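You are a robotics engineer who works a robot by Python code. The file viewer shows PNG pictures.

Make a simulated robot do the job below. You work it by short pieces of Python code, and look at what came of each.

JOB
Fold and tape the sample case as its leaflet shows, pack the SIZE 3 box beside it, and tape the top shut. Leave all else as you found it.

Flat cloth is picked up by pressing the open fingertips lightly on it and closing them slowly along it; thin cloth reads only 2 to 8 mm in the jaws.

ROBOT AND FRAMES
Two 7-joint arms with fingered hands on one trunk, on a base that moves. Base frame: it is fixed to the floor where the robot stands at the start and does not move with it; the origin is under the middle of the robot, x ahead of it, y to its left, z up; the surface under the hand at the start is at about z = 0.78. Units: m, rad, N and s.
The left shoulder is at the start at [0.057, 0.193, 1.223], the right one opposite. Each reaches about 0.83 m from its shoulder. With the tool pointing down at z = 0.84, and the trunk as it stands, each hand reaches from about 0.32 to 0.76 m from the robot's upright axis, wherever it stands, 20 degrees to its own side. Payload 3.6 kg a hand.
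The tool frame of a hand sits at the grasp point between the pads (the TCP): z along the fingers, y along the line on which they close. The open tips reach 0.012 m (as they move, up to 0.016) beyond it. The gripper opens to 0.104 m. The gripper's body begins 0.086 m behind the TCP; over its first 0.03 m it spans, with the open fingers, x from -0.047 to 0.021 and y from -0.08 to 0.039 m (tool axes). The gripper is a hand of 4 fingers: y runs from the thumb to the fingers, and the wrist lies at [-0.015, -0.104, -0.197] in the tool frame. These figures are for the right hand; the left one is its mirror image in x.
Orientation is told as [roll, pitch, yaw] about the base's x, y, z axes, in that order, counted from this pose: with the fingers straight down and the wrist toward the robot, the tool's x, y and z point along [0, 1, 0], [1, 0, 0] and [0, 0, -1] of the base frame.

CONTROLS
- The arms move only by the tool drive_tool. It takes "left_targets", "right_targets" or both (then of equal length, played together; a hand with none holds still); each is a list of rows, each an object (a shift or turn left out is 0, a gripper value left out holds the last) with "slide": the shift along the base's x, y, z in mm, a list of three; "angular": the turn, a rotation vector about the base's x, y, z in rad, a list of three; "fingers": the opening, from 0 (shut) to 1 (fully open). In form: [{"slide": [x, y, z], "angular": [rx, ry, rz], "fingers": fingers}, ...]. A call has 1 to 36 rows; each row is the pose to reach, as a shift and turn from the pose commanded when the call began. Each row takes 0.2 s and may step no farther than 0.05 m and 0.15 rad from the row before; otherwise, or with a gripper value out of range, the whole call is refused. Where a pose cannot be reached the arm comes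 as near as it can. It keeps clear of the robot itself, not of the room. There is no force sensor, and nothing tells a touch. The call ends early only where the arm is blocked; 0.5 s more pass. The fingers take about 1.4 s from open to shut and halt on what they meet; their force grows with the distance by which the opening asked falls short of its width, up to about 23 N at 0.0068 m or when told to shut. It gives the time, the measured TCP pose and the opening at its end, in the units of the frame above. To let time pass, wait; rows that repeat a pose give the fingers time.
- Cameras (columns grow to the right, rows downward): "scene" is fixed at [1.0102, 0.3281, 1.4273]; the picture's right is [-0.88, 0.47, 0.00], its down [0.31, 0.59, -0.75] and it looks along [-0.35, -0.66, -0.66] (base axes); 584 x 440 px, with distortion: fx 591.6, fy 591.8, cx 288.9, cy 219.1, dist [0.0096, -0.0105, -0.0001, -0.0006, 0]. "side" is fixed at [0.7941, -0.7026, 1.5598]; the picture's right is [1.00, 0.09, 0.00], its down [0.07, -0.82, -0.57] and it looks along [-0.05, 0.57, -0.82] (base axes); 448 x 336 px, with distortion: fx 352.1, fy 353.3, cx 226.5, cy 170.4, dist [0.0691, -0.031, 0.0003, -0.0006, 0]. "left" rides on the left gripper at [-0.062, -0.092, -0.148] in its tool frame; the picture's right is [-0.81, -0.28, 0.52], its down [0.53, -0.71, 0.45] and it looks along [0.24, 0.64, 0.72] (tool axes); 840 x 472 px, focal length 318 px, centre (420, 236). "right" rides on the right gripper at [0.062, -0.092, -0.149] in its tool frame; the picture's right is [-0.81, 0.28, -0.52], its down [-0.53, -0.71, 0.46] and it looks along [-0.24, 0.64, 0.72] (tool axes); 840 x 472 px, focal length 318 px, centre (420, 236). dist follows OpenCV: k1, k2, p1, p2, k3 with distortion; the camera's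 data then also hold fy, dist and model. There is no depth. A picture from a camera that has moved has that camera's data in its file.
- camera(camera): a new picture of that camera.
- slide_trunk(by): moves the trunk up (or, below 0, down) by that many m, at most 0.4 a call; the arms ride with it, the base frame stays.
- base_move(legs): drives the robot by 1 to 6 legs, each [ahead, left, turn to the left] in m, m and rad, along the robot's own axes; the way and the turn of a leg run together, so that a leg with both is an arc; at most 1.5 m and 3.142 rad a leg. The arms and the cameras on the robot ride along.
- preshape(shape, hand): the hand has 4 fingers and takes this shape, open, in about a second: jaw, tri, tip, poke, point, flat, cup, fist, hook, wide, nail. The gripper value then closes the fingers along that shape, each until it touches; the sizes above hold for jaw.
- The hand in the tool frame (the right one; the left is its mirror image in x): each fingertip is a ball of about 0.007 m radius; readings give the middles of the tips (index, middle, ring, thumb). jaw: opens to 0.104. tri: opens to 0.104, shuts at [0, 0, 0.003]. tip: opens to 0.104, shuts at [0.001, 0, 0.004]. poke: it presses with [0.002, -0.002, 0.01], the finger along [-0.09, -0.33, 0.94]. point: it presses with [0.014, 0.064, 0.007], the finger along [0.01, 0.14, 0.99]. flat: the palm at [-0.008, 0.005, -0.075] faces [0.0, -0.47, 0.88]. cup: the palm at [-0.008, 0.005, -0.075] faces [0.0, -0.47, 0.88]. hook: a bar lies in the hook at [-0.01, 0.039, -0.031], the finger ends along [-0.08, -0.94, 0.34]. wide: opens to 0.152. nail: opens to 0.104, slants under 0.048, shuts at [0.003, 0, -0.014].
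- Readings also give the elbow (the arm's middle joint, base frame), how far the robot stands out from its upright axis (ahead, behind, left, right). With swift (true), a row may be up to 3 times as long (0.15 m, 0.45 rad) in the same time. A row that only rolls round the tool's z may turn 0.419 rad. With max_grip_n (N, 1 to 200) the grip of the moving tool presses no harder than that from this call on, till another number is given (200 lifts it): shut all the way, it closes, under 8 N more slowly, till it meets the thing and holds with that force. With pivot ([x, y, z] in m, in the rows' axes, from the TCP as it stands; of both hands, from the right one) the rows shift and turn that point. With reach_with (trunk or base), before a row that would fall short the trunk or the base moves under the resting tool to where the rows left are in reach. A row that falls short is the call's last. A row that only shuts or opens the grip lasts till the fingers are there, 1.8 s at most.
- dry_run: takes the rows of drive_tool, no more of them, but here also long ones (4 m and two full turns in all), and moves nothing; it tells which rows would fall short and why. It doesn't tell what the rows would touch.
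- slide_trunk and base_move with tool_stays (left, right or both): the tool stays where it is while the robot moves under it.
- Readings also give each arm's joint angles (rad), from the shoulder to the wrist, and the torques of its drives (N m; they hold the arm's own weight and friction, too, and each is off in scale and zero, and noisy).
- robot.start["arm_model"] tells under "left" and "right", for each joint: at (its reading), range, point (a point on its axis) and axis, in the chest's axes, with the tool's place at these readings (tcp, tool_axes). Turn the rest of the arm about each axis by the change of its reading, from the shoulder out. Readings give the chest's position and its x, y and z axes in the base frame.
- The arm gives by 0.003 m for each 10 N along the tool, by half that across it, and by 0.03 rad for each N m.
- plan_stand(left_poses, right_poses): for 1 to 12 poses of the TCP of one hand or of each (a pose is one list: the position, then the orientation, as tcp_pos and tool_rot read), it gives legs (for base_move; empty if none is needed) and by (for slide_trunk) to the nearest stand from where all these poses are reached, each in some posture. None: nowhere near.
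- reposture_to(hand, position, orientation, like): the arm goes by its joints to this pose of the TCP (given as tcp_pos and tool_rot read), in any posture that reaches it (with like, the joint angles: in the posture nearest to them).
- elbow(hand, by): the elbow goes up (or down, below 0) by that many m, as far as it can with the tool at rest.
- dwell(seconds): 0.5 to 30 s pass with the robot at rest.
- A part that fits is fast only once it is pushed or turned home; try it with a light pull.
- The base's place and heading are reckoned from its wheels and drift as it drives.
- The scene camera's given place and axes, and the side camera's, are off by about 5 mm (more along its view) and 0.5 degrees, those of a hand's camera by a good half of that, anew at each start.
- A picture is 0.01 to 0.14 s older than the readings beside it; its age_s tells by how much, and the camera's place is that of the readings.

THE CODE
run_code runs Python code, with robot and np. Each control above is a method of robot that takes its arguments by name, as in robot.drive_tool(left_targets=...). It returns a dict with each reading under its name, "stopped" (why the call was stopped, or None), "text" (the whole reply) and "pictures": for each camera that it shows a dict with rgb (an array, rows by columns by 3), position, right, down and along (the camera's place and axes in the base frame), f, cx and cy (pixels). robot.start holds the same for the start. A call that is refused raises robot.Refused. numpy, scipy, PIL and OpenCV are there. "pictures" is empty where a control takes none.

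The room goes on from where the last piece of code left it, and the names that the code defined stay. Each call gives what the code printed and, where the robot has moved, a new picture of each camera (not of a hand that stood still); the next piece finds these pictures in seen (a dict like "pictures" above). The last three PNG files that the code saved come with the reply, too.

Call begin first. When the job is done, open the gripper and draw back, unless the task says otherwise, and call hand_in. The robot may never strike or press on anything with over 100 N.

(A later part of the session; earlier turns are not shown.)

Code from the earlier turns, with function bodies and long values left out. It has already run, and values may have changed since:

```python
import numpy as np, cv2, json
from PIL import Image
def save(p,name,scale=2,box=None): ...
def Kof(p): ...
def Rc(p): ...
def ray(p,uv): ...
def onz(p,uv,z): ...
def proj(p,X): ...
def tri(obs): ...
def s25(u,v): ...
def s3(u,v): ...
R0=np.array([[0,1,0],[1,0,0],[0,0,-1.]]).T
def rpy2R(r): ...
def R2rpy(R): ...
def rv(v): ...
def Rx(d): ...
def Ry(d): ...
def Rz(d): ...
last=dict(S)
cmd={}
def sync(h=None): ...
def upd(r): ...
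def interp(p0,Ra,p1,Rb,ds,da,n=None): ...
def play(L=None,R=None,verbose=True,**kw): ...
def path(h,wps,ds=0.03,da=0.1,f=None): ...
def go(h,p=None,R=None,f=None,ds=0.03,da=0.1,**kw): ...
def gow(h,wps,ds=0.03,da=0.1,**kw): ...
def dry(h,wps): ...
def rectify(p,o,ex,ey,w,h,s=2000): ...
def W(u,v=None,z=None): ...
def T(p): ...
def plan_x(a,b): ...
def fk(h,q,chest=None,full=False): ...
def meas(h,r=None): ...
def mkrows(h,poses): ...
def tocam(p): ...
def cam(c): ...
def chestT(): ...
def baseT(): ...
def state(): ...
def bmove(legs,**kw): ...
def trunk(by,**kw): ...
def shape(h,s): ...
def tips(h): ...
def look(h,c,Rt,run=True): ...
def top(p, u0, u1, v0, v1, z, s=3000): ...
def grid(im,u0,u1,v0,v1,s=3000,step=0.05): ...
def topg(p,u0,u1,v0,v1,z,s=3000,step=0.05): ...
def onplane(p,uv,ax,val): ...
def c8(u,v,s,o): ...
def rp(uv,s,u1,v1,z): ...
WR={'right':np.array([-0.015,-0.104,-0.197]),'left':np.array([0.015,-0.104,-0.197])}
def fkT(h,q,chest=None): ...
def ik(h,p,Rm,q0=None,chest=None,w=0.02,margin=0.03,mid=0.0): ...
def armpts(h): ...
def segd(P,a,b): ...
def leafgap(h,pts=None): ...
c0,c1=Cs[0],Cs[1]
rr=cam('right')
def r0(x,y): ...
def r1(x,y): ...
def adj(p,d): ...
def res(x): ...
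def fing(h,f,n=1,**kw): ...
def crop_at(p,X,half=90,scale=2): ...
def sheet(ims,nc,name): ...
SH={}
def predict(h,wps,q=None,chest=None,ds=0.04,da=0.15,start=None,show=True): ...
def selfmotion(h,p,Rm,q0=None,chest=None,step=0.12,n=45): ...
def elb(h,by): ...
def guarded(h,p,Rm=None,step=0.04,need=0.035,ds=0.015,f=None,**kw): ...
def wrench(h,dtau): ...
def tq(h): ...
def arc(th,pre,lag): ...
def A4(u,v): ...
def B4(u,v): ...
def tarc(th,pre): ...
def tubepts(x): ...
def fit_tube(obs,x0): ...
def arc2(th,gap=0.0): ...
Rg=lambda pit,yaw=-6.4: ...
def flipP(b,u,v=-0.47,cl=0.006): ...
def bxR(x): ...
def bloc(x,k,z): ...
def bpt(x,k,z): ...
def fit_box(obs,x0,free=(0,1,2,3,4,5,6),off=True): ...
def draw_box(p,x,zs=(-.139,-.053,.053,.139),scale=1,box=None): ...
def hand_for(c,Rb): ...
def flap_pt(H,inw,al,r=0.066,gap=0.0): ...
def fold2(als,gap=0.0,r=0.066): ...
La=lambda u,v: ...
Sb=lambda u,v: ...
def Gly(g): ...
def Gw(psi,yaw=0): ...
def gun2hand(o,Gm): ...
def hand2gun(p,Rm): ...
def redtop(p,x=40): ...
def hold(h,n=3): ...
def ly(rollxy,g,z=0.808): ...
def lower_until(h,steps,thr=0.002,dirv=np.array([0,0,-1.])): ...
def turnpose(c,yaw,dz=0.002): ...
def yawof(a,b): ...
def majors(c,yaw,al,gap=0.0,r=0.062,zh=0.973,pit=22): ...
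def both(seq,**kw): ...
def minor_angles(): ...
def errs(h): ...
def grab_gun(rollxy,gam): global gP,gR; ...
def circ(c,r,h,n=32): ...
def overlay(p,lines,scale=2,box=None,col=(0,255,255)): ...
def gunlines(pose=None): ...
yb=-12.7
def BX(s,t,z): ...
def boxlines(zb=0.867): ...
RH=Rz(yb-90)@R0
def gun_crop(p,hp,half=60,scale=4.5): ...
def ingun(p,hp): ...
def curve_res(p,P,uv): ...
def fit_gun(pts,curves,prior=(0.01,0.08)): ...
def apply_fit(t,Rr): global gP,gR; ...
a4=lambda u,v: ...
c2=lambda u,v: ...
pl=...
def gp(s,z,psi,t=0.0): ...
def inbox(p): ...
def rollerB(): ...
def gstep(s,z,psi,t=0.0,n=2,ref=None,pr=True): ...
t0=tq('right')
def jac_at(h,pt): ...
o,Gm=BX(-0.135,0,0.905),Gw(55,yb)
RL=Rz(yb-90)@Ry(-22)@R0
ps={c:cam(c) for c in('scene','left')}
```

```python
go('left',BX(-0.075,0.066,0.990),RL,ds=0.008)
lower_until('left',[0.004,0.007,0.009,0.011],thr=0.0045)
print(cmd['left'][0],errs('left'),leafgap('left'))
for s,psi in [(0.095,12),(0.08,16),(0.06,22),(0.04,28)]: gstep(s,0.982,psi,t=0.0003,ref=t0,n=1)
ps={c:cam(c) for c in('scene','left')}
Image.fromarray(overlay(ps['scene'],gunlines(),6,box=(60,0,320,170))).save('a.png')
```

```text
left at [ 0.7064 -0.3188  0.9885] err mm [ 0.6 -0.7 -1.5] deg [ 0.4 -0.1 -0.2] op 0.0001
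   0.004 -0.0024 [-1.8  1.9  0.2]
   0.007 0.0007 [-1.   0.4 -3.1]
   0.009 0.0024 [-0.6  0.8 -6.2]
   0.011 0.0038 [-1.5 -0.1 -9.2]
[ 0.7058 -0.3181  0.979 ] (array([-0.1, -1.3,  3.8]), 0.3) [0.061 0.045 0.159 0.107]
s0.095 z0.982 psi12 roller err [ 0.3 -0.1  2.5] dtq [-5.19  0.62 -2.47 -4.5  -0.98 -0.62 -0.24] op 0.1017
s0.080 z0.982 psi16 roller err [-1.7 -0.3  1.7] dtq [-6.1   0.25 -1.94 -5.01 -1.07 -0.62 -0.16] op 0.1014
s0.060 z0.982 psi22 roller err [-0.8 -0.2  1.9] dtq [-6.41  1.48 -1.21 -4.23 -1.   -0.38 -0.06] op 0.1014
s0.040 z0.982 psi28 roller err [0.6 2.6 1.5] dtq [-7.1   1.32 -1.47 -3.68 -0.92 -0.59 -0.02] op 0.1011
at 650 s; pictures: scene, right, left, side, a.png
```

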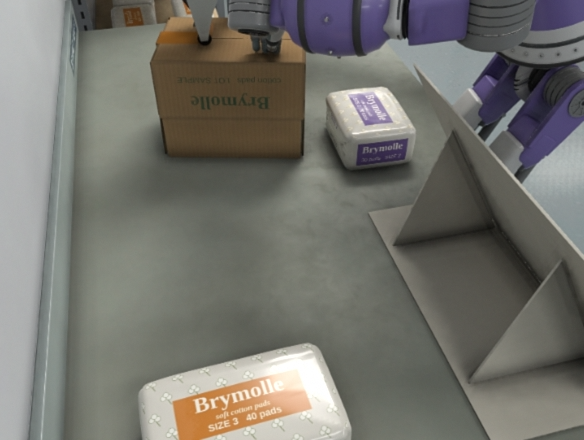

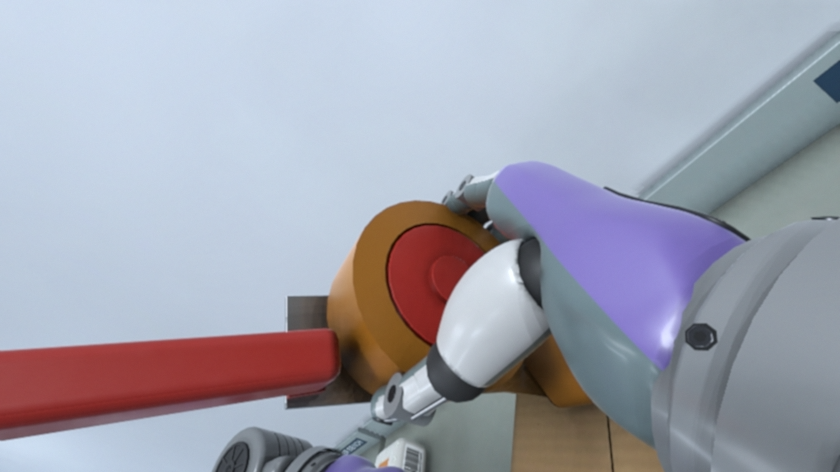

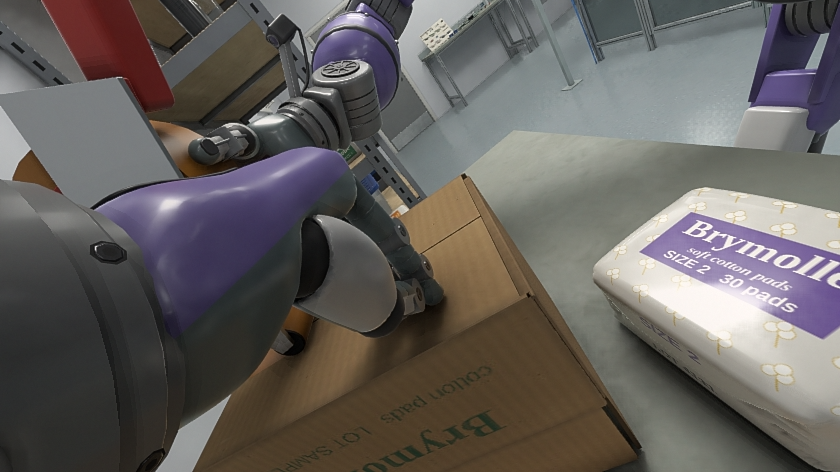

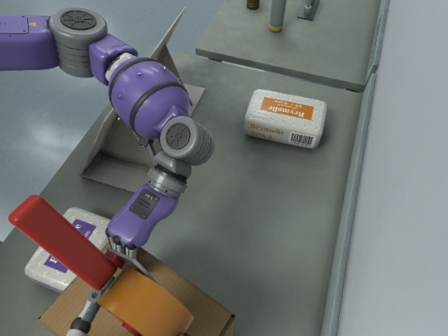

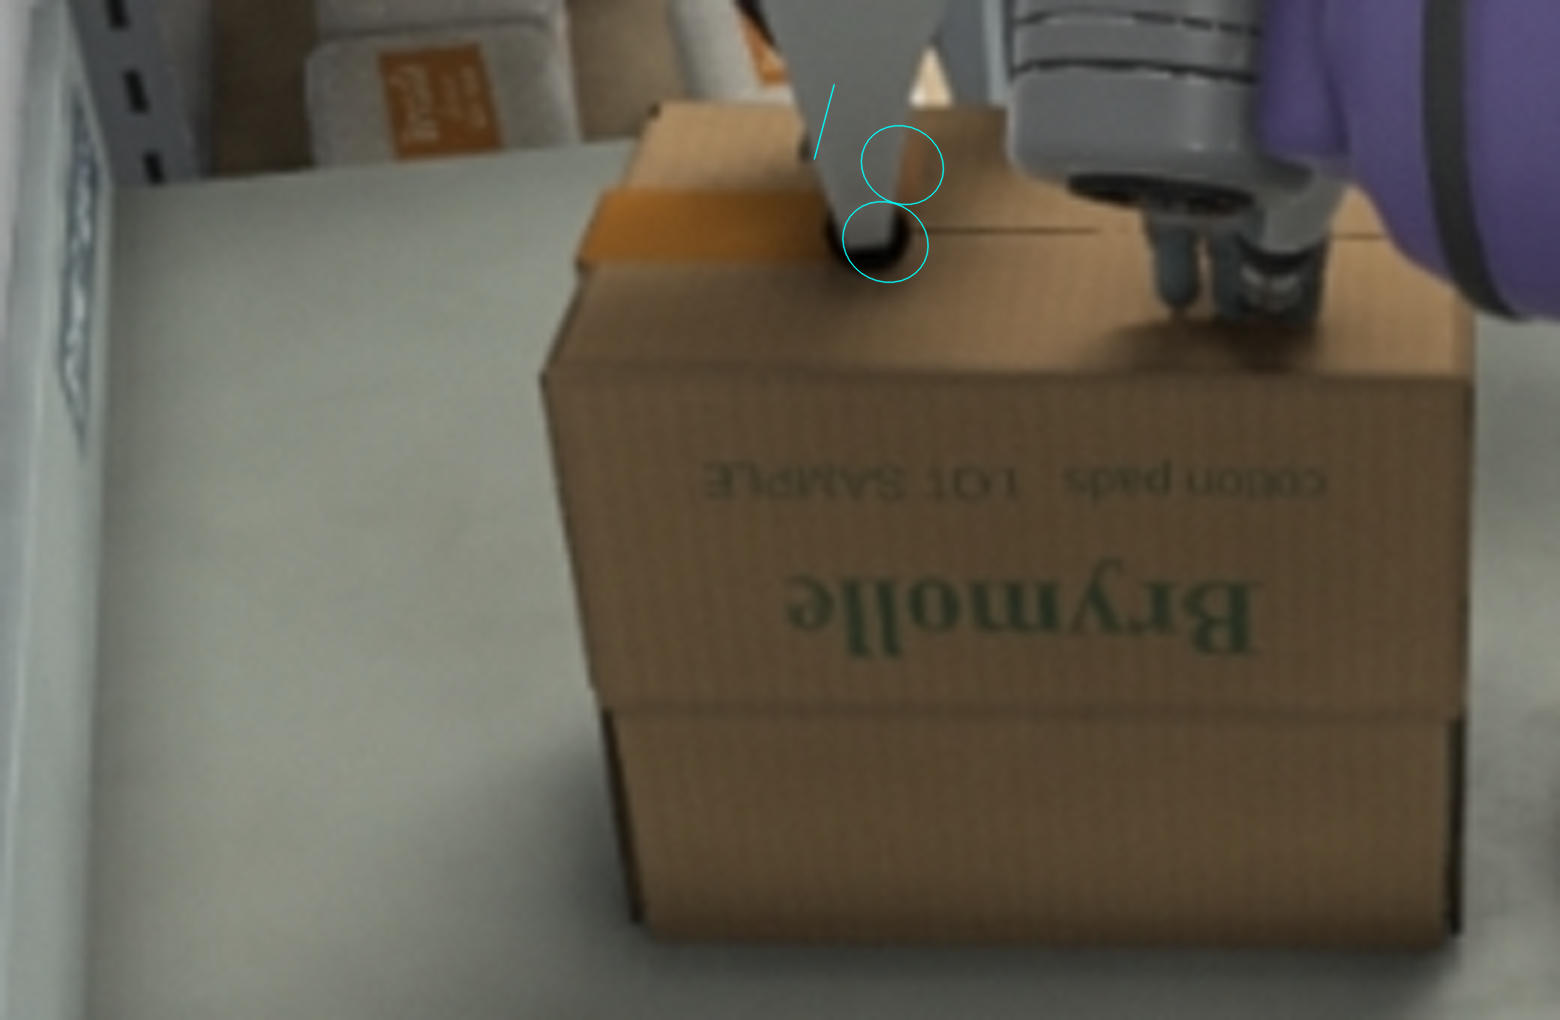

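```python
for s,psi in [(0.02,34),(0.0,40)]: gstep(s,0.9815,psi,t=0.0005,ref=t0,n=1)
pa=cam('scene')
cl,cr=cmd['left'],cmd['right']; ml,mr=meas('left'),meas('right')
r=upd(robot.base_move(legs=[[-0.06,0,0]],tool_stays='both')); print(r['stopped'], r['text'].split('\n')[0])
for h,m in(('left',ml),('right',mr)): print(h,((meas(h)[0]-m[0])*1000).round(1))
print(rollerB(), leafgap('left')); state()
ps={c:cam(c) for c in('scene','left')}
Image.fromarray(np.vstack([overlay(q,[],5,box=(60,0,320,170)) for q in(pa,ps['scene'])])).save('a.png')
```

```text
s0.020 z0.982 psi34 roller err [-0.1  2.   2. ] dtq [-7.01  1.96 -2.51 -2.94 -0.62 -0.45 -0.03] op 0.1011
s0.000 z0.982 psi40 roller err [1.3 1.4 0.9] dtq [-7.43  1.67 -2.22 -2.99 -0.82 -0.38  0.05] op 0.1011
None t: 655.5
left [ 1.7 -0.8  0.5]
right [ 0.5 -0.1 -0.2]
[0.0018 0.0019 0.9822] [0.074 0.045 0.161 0.109]
left [ 0.7075 -0.3204  0.9832] [   0.2  -22.1 -103. ] op 0.0001 jaw q [ 1.7   0.6  -1.38  0.94  2.41 -1.44 -1.61] el [ 0.48 -0.09  1.16]
right [ 0.7416 -0.3878  1.105 ] [ 94.9 -10.5 -12.6] op 0.1011 wide q [ 1.63  0.66 -1.68  1.74  2.05  0.6   0.69] el [ 0.47 -0.8   1.14]
t 655.5 base [ 0.1595 -0.4383  0.0016] chest [ 0.1943 -0.4392  1.2337] bow 22.6 trunk [-0.454, 0.082]
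at 656 s; pictures: scene, right, side, a.png
```

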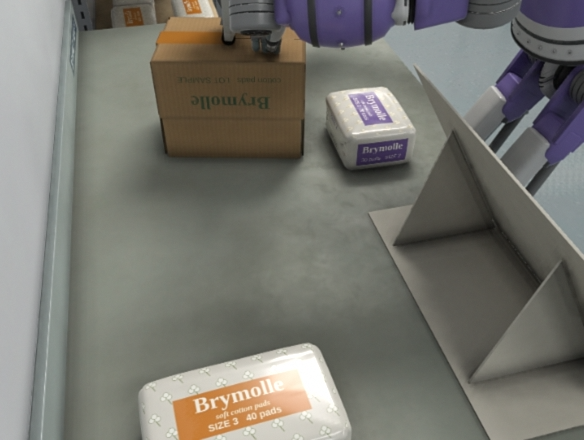

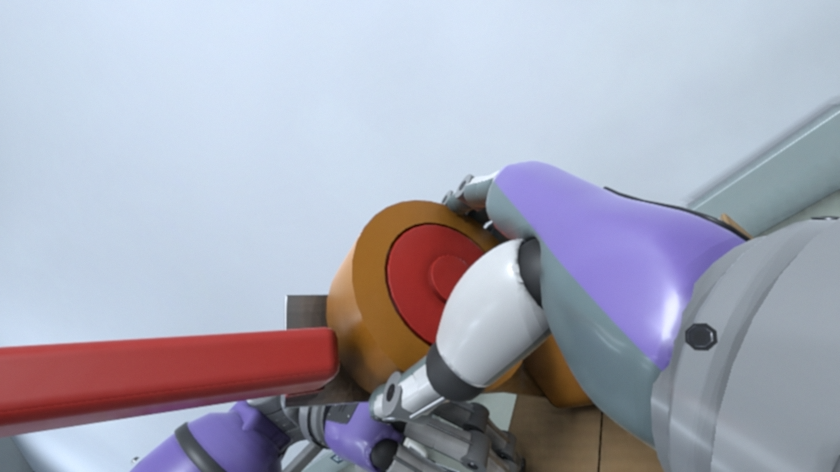

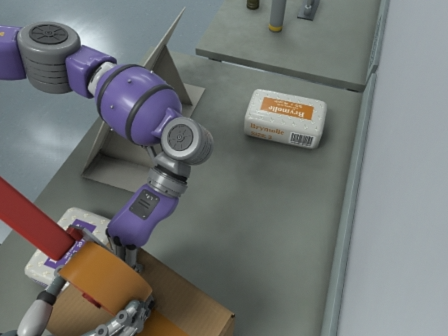

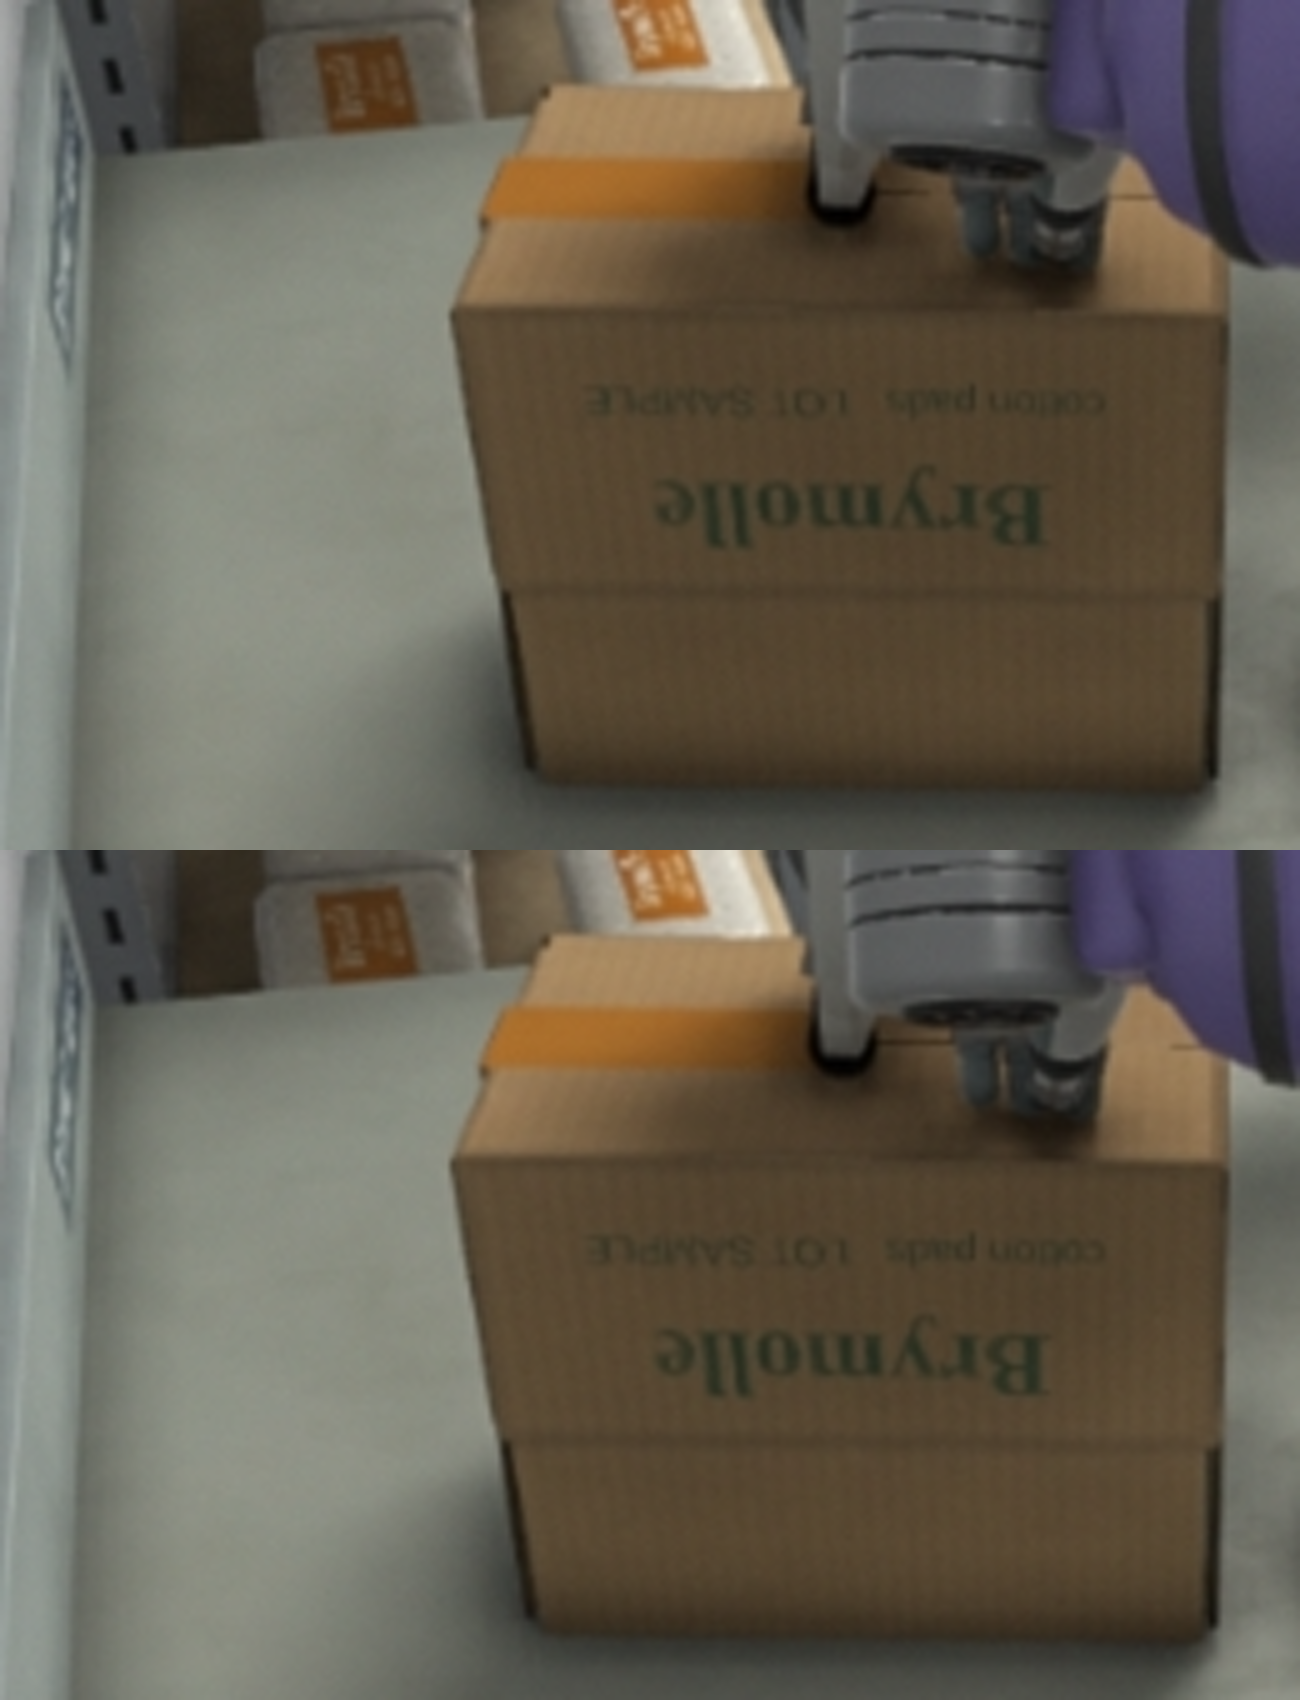

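```python
dry('right',[gp(-0.06,0.982,52),gp(-0.125,0.982,57),gp(-0.135,0.96,57),gp(-0.135,0.905,57),gp(-0.14,0.905,35),gp(-0.18,0.905,30)])
predict('right',[gp(-0.06,0.982,52),gp(-0.125,0.982,57),gp(-0.135,0.96,57),gp(-0.135,0.905,57),gp(-0.14,0.905,35),gp(-0.18,0.905,30)])
for s,psi in [(-0.02,45),(-0.04,49),(-0.06,53),(-0.08,56),(-0.10,57),(-0.115,57)]: gstep(s,0.981,psi,t=0.0008,ref=t0,n=1)
ps={c:cam(c) for c in('scene','left','right')}
Image.fromarray(overlay(ps['scene'],gunlines(),6,box=(100,0,360,170))).save('a.png')
Image.fromarray(overlay(ps['left'],gunlines()+boxlines(),2)).save('b.png')
```

```text
every row is in reach
right [ 0.6577 -0.3699  1.097 ] err 0.000 q [ 1.55  0.68 -1.74  1.95  1.95  0.81  0.44] el [ 0.45 -0.81  1.12] wr [ 0.53 -0.54  1.03] leaf [0.575 0.362 0.225 0.353]
right [ 0.5847 -0.3535  1.0921] err 0.000 q [ 1.48  0.67 -1.8   2.13  1.91  0.96  0.21] el [ 0.44 -0.8   1.1 ] wr [ 0.46 -0.53  1.02] leaf [0.575 0.352 0.19  0.349]
right [ 0.575  -0.3513  1.0701] err 0.000 q [ 1.43  0.66 -1.83  2.1   1.85  0.98  0.23] el [ 0.44 -0.8   1.08] wr [ 0.46 -0.52  1.  ] leaf [0.574 0.349 0.183 0.346]
right [ 0.575  -0.3513  1.0151] err 0.000 q [ 1.34  0.61 -1.87  1.93  1.69  1.03  0.35] el [ 0.43 -0.79  1.06] wr [ 0.46 -0.52  0.94] leaf [0.571 0.346 0.182 0.338]
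right [ 0.6146 -0.3602  1.0297] err 0.000 q [ 1.41  0.66 -1.79  2.03  2.1   0.89  0.42] el [ 0.43 -0.8   1.08] wr [ 0.47 -0.53  0.99] leaf [0.573 0.347 0.188 0.341]
right [ 0.5863 -0.3538  1.0305] err 0.000 q [ 1.39  0.66 -1.8   2.14  2.2   0.94  0.35] el [ 0.43 -0.8   1.08] wr [ 0.44 -0.52  1.  ] leaf [0.575 0.349 0.186 0.346]
s-0.020 z0.981 psi45 roller err [4.4 1.1 2.7] dtq [-7.09  0.74 -1.92 -2.65 -0.57 -0.17  0.06] op 0.1012
s-0.040 z0.981 psi49 roller err [ 2.9 -0.3  3.3] dtq [-6.96  0.87 -1.4  -2.62 -0.88 -0.26  0.14] op 0.1012
s-0.060 z0.981 psi53 roller err [2.2 0.5 2.1] dtq [-7.65  1.64 -1.79 -2.12 -0.77 -0.02  0.15] op 0.1012
s-0.080 z0.981 psi56 roller err [2.5 1.  3.3] dtq [-7.21  0.62 -1.51 -1.79 -0.94  0.11  0.19] op 0.1013
s-0.100 z0.981 psi57 roller err [2.6 1.1 2.2] dtq [-8.13  0.81 -2.14 -1.36 -0.61 -0.17  0.16] op 0.1013
s-0.115 z0.981 psi57 roller err [2.5 0.7 0.7] dtq [-8.05  1.8  -2.25 -0.97 -0.79 -0.11  0.1 ] op 0.1013
at 664 s; pictures: scene, right, side, a.png, b.png
```

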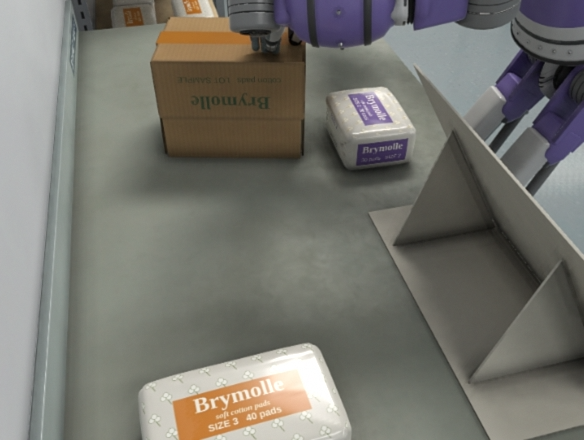

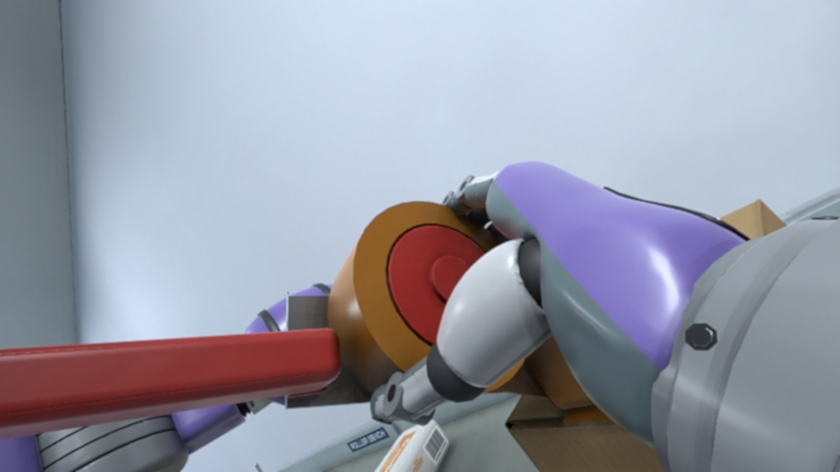

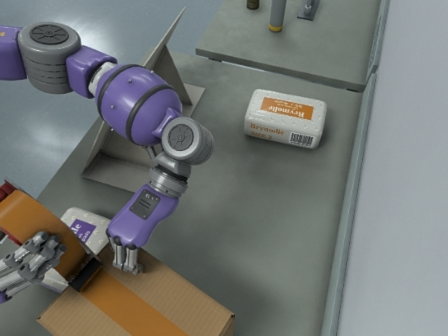

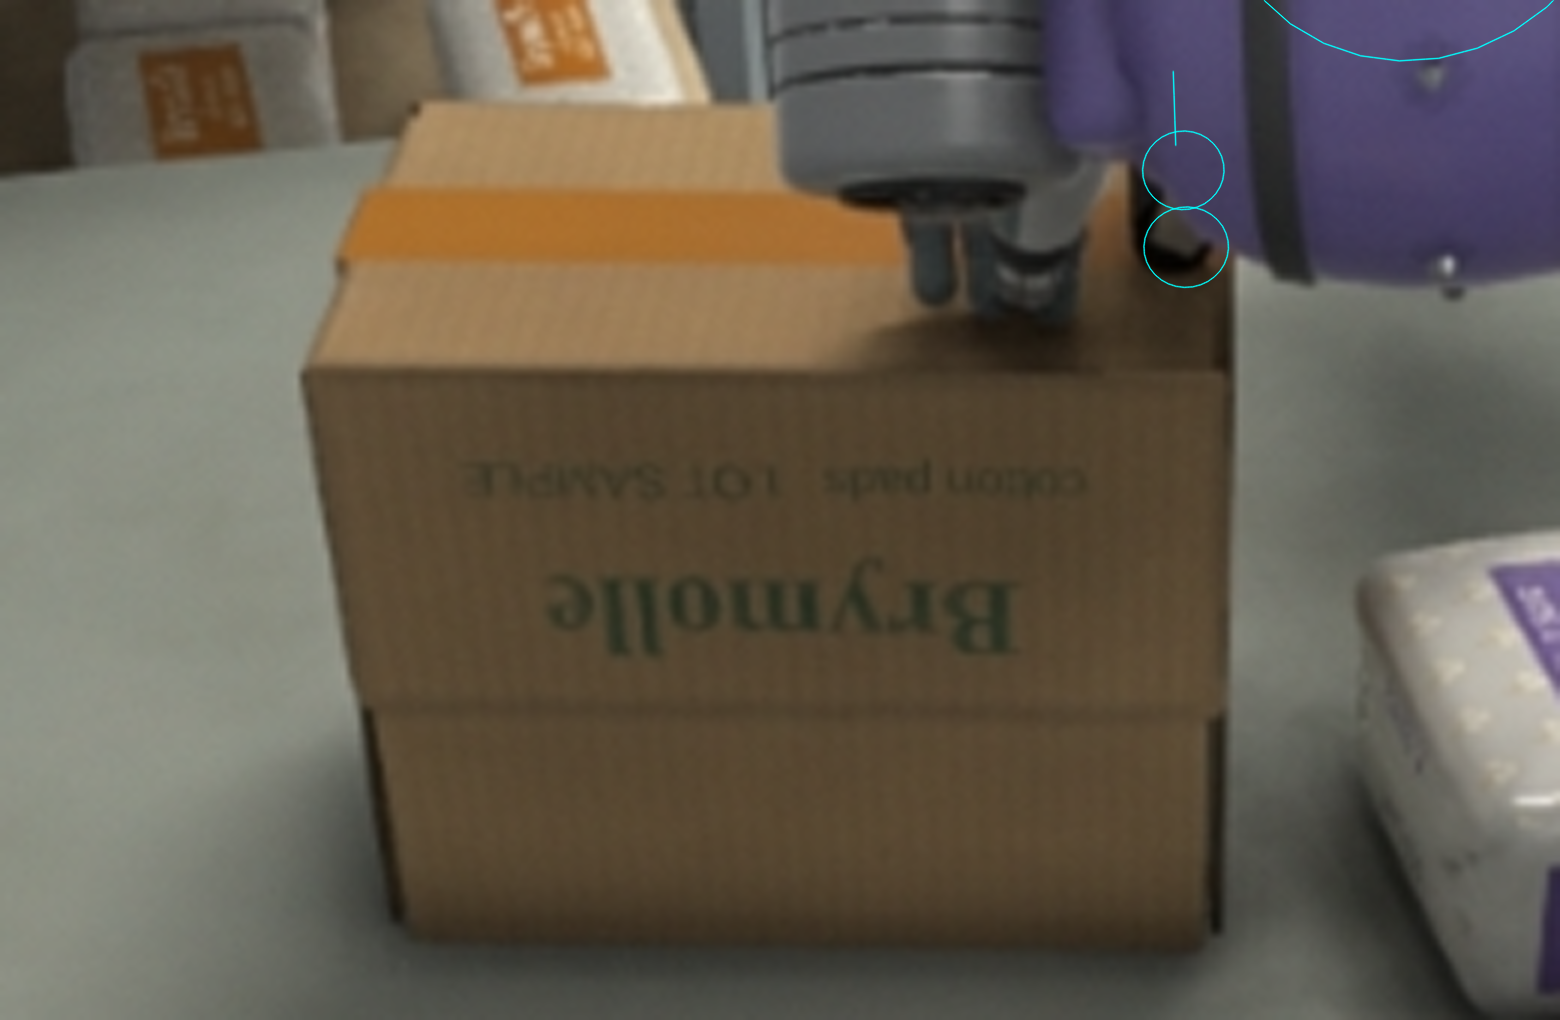

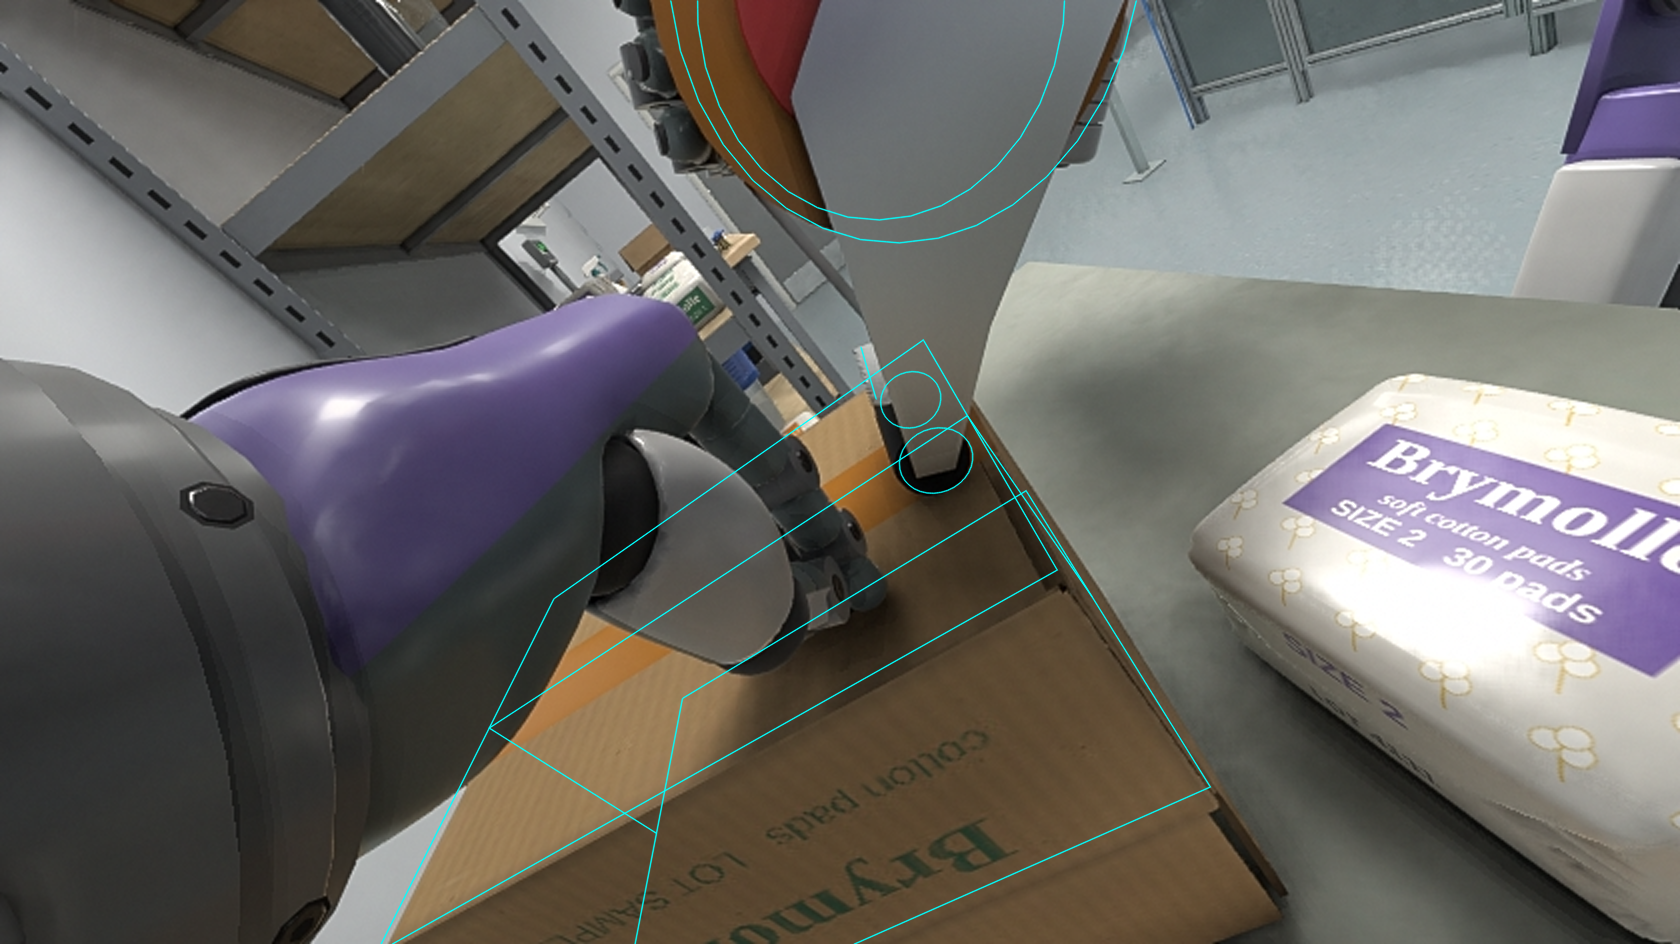

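```python
ims=[]
for s,z in [(-0.123,0.981),(-0.130,0.981),(-0.135,0.979),(-0.138,0.975),(-0.138,0.969),(-0.136,0.962),(-0.134,0.955)]:
    gstep(s,z,57,t=0.0008,ref=t0,n=1)
    q=cam('left'); ims.append(overlay(q,gunlines(),3,box=(400,140,600,340)))
sheet(ims[1:],3,'b.png')
ps={c:cam(c) for c in('scene',)}
Image.fromarray(overlay(ps['scene'],gunlines(),6,box=(100,0,360,170))).save('a.png')
```

```text
s-0.123 z0.981 psi57 roller err [2.6 1.2 1.6] dtq [-8.46  1.3  -2.82 -1.33 -0.69 -0.31  0.14] op 0.1013
s-0.130 z0.981 psi57 roller err [-0.2 -0.   1.5] dtq [-7.52  2.84 -0.34 -1.47 -1.19  0.69 -0.04] op 0.1018
s-0.135 z0.979 psi57 roller err [0.3 0.9 0.1] dtq [-7.23  0.63 -0.33 -0.82 -1.73  0.74  0.1 ] op 0.1014
s-0.138 z0.975 psi57 roller err [0.1 0.7 0.4] dtq [-7.78  1.63 -0.6  -2.3  -1.33  0.94 -0.03] op 0.1013
s-0.138 z0.969 psi57 roller err [-0.9  0.5 -0.8] dtq [-6.52  1.01  1.66 -0.03 -1.87  1.19 -0.05] op 0.1005
s-0.136 z0.962 psi57 roller err [-0.1  2.  -0.2] dtq [-6.54  0.88  0.64 -0.66 -2.01  1.28 -0.05] op 0.1015
s-0.134 z0.955 psi57 roller err [-0.7  1.1 -1.4] dtq [-6.49  1.01  1.22 -0.79 -1.84  1.32 -0.09] op 0.1015
at 669 s; pictures: scene, right, side, b.png, a.png
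```

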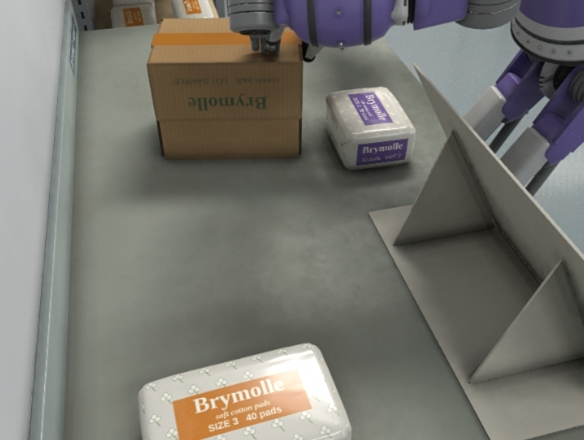

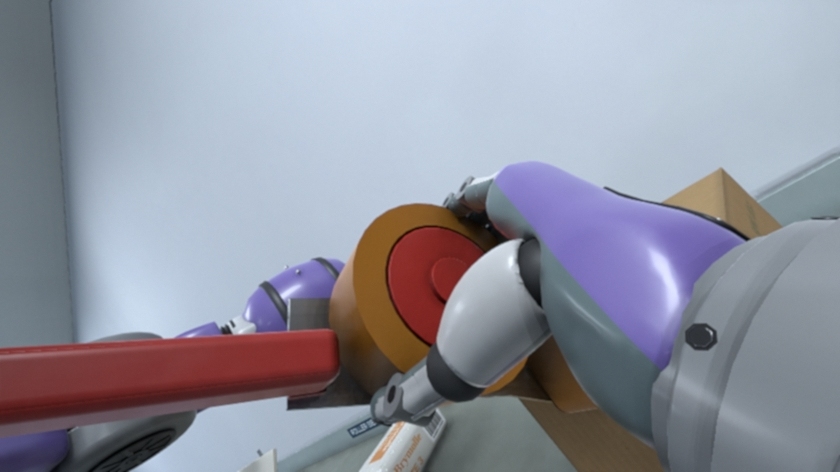

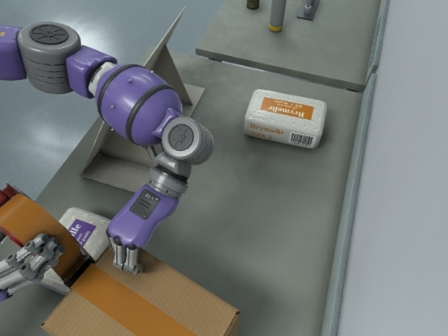

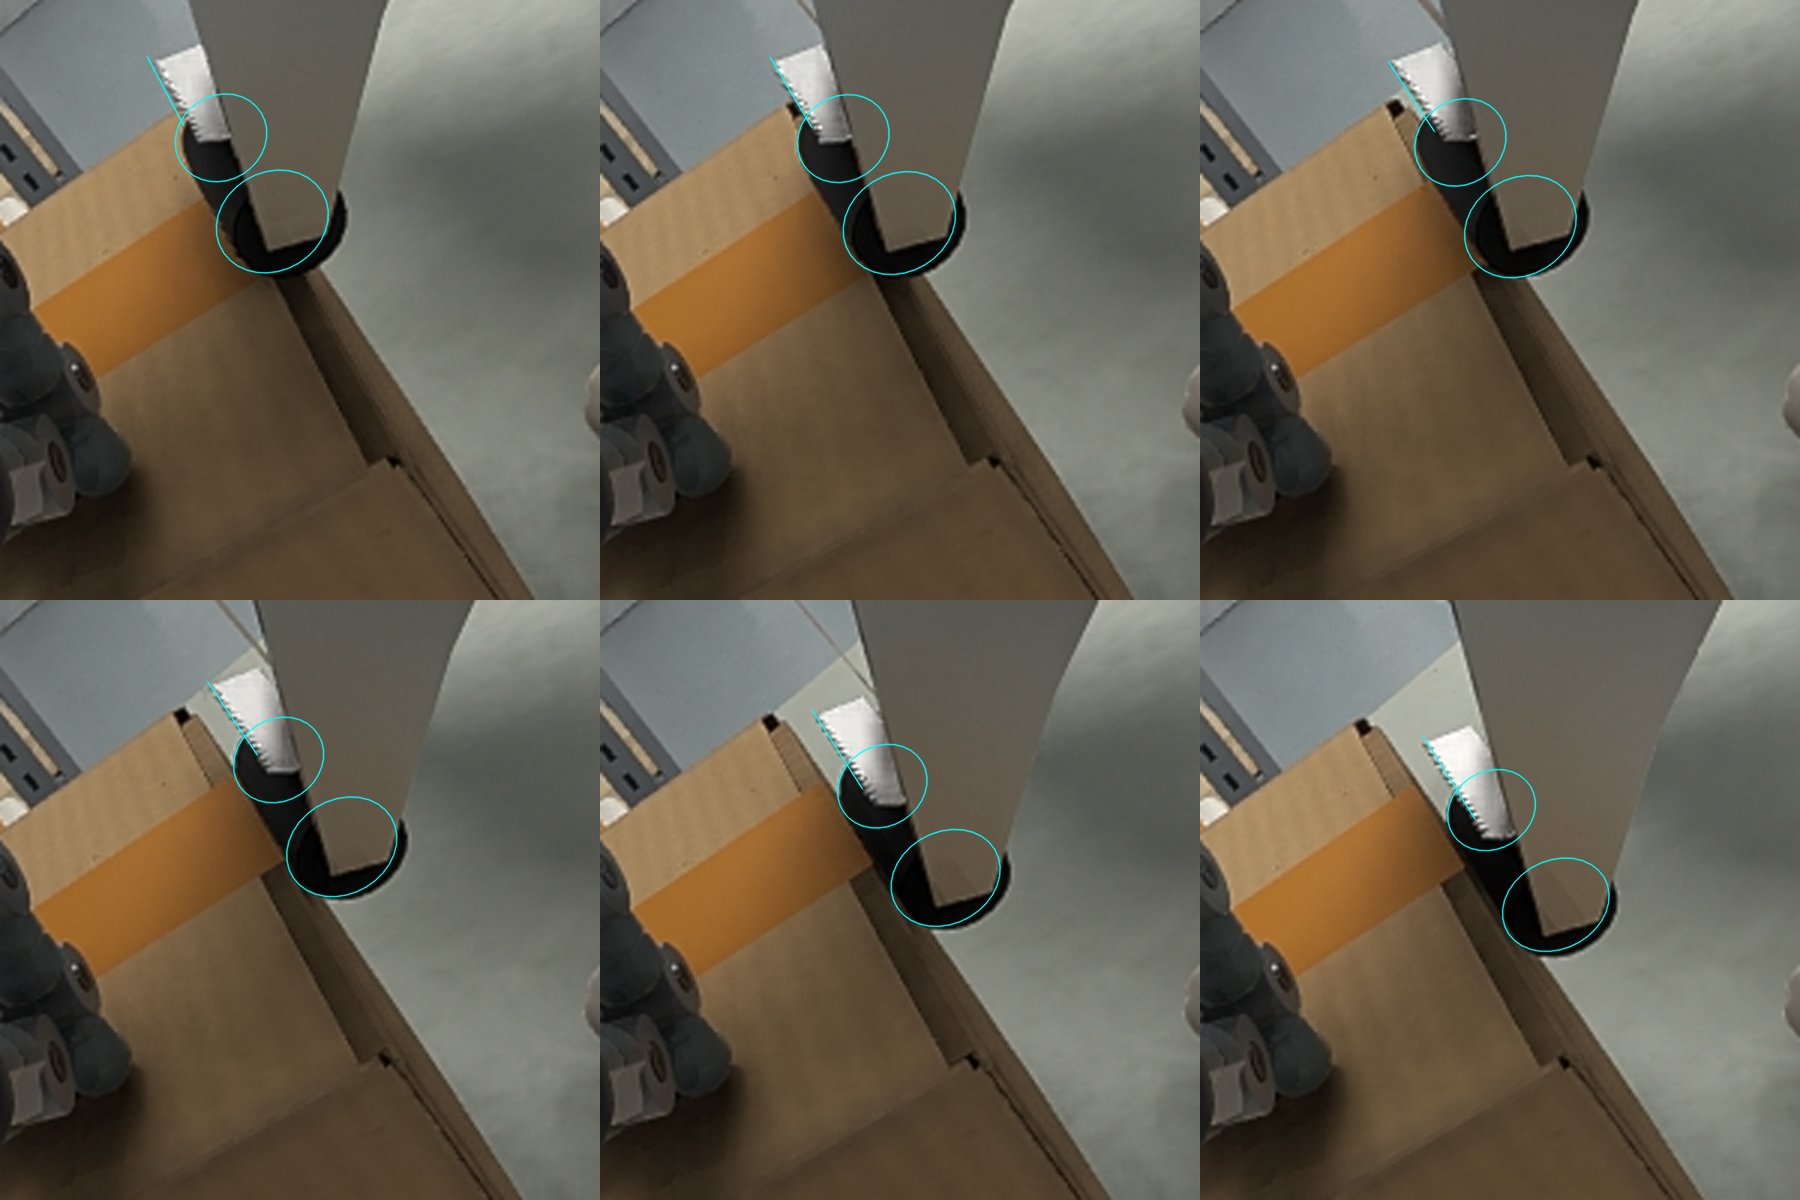

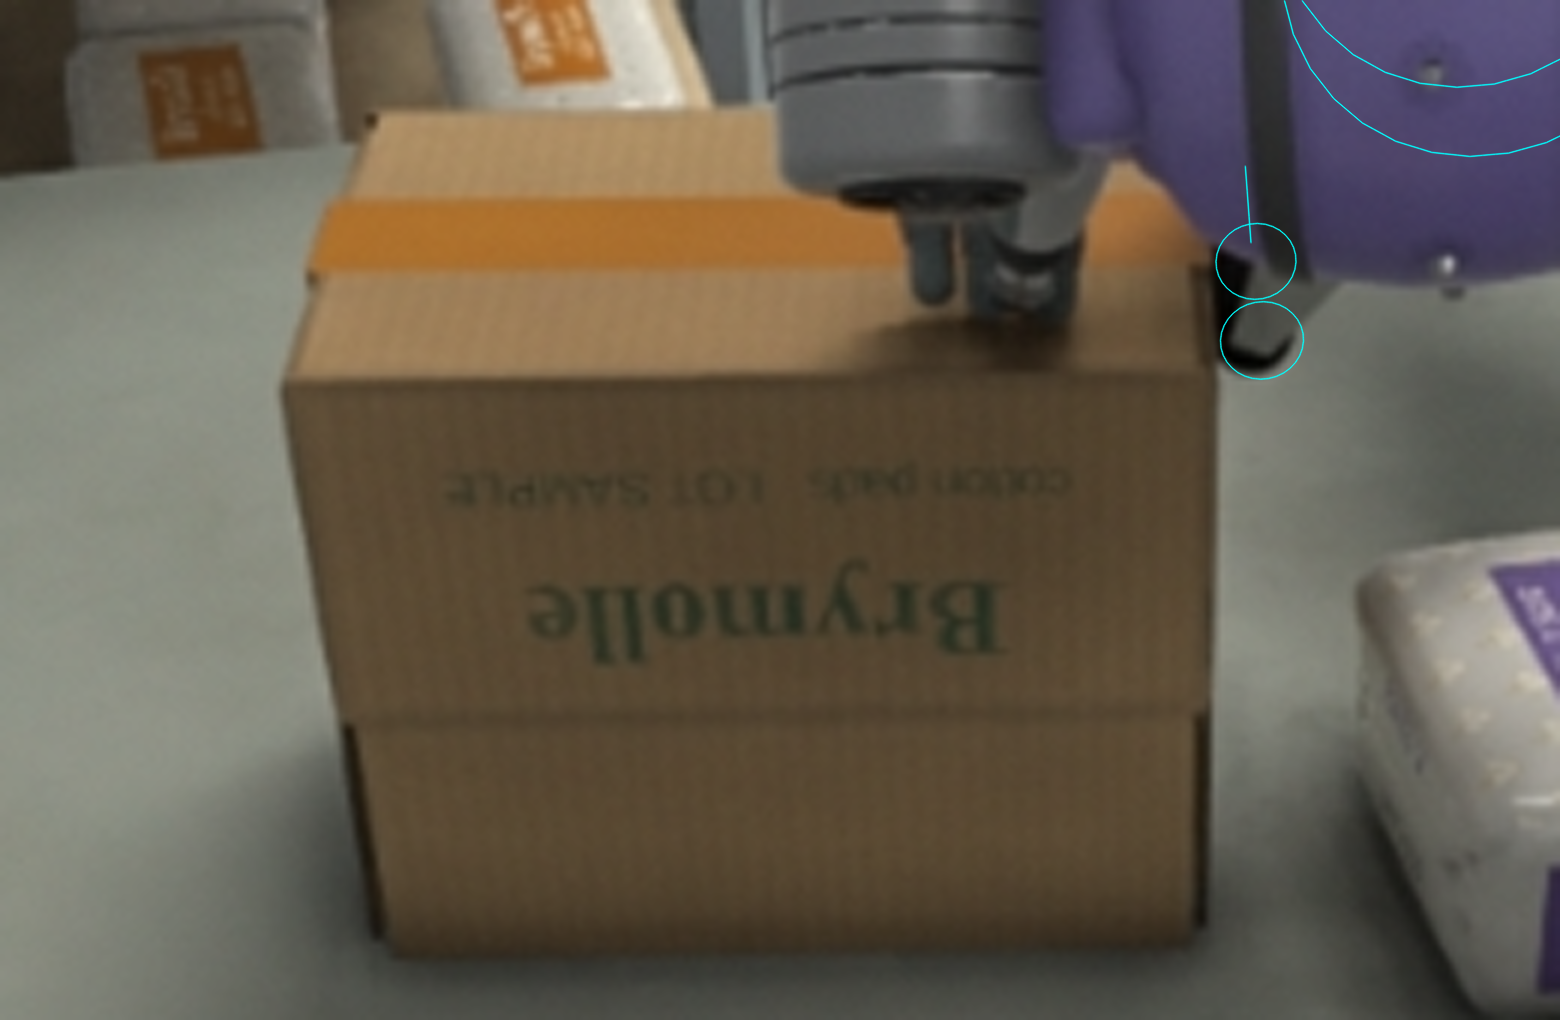

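```python
sheet([pl['rgb'],rr['rgb'],c0['rgb'],c1['rgb']],2,'a.png')
ps={c:cam(c) for c in('scene','side','left')}
Image.fromarray(overlay(ps['side'],boxlines(),6,box=(20,200,280,336))).save('b.png')
Image.fromarray(overlay(ps['left'],boxlines()+gunlines(),2)).save('c.png')
```

```text
at 669 s; pictures: a.png, b.png, c.png
```

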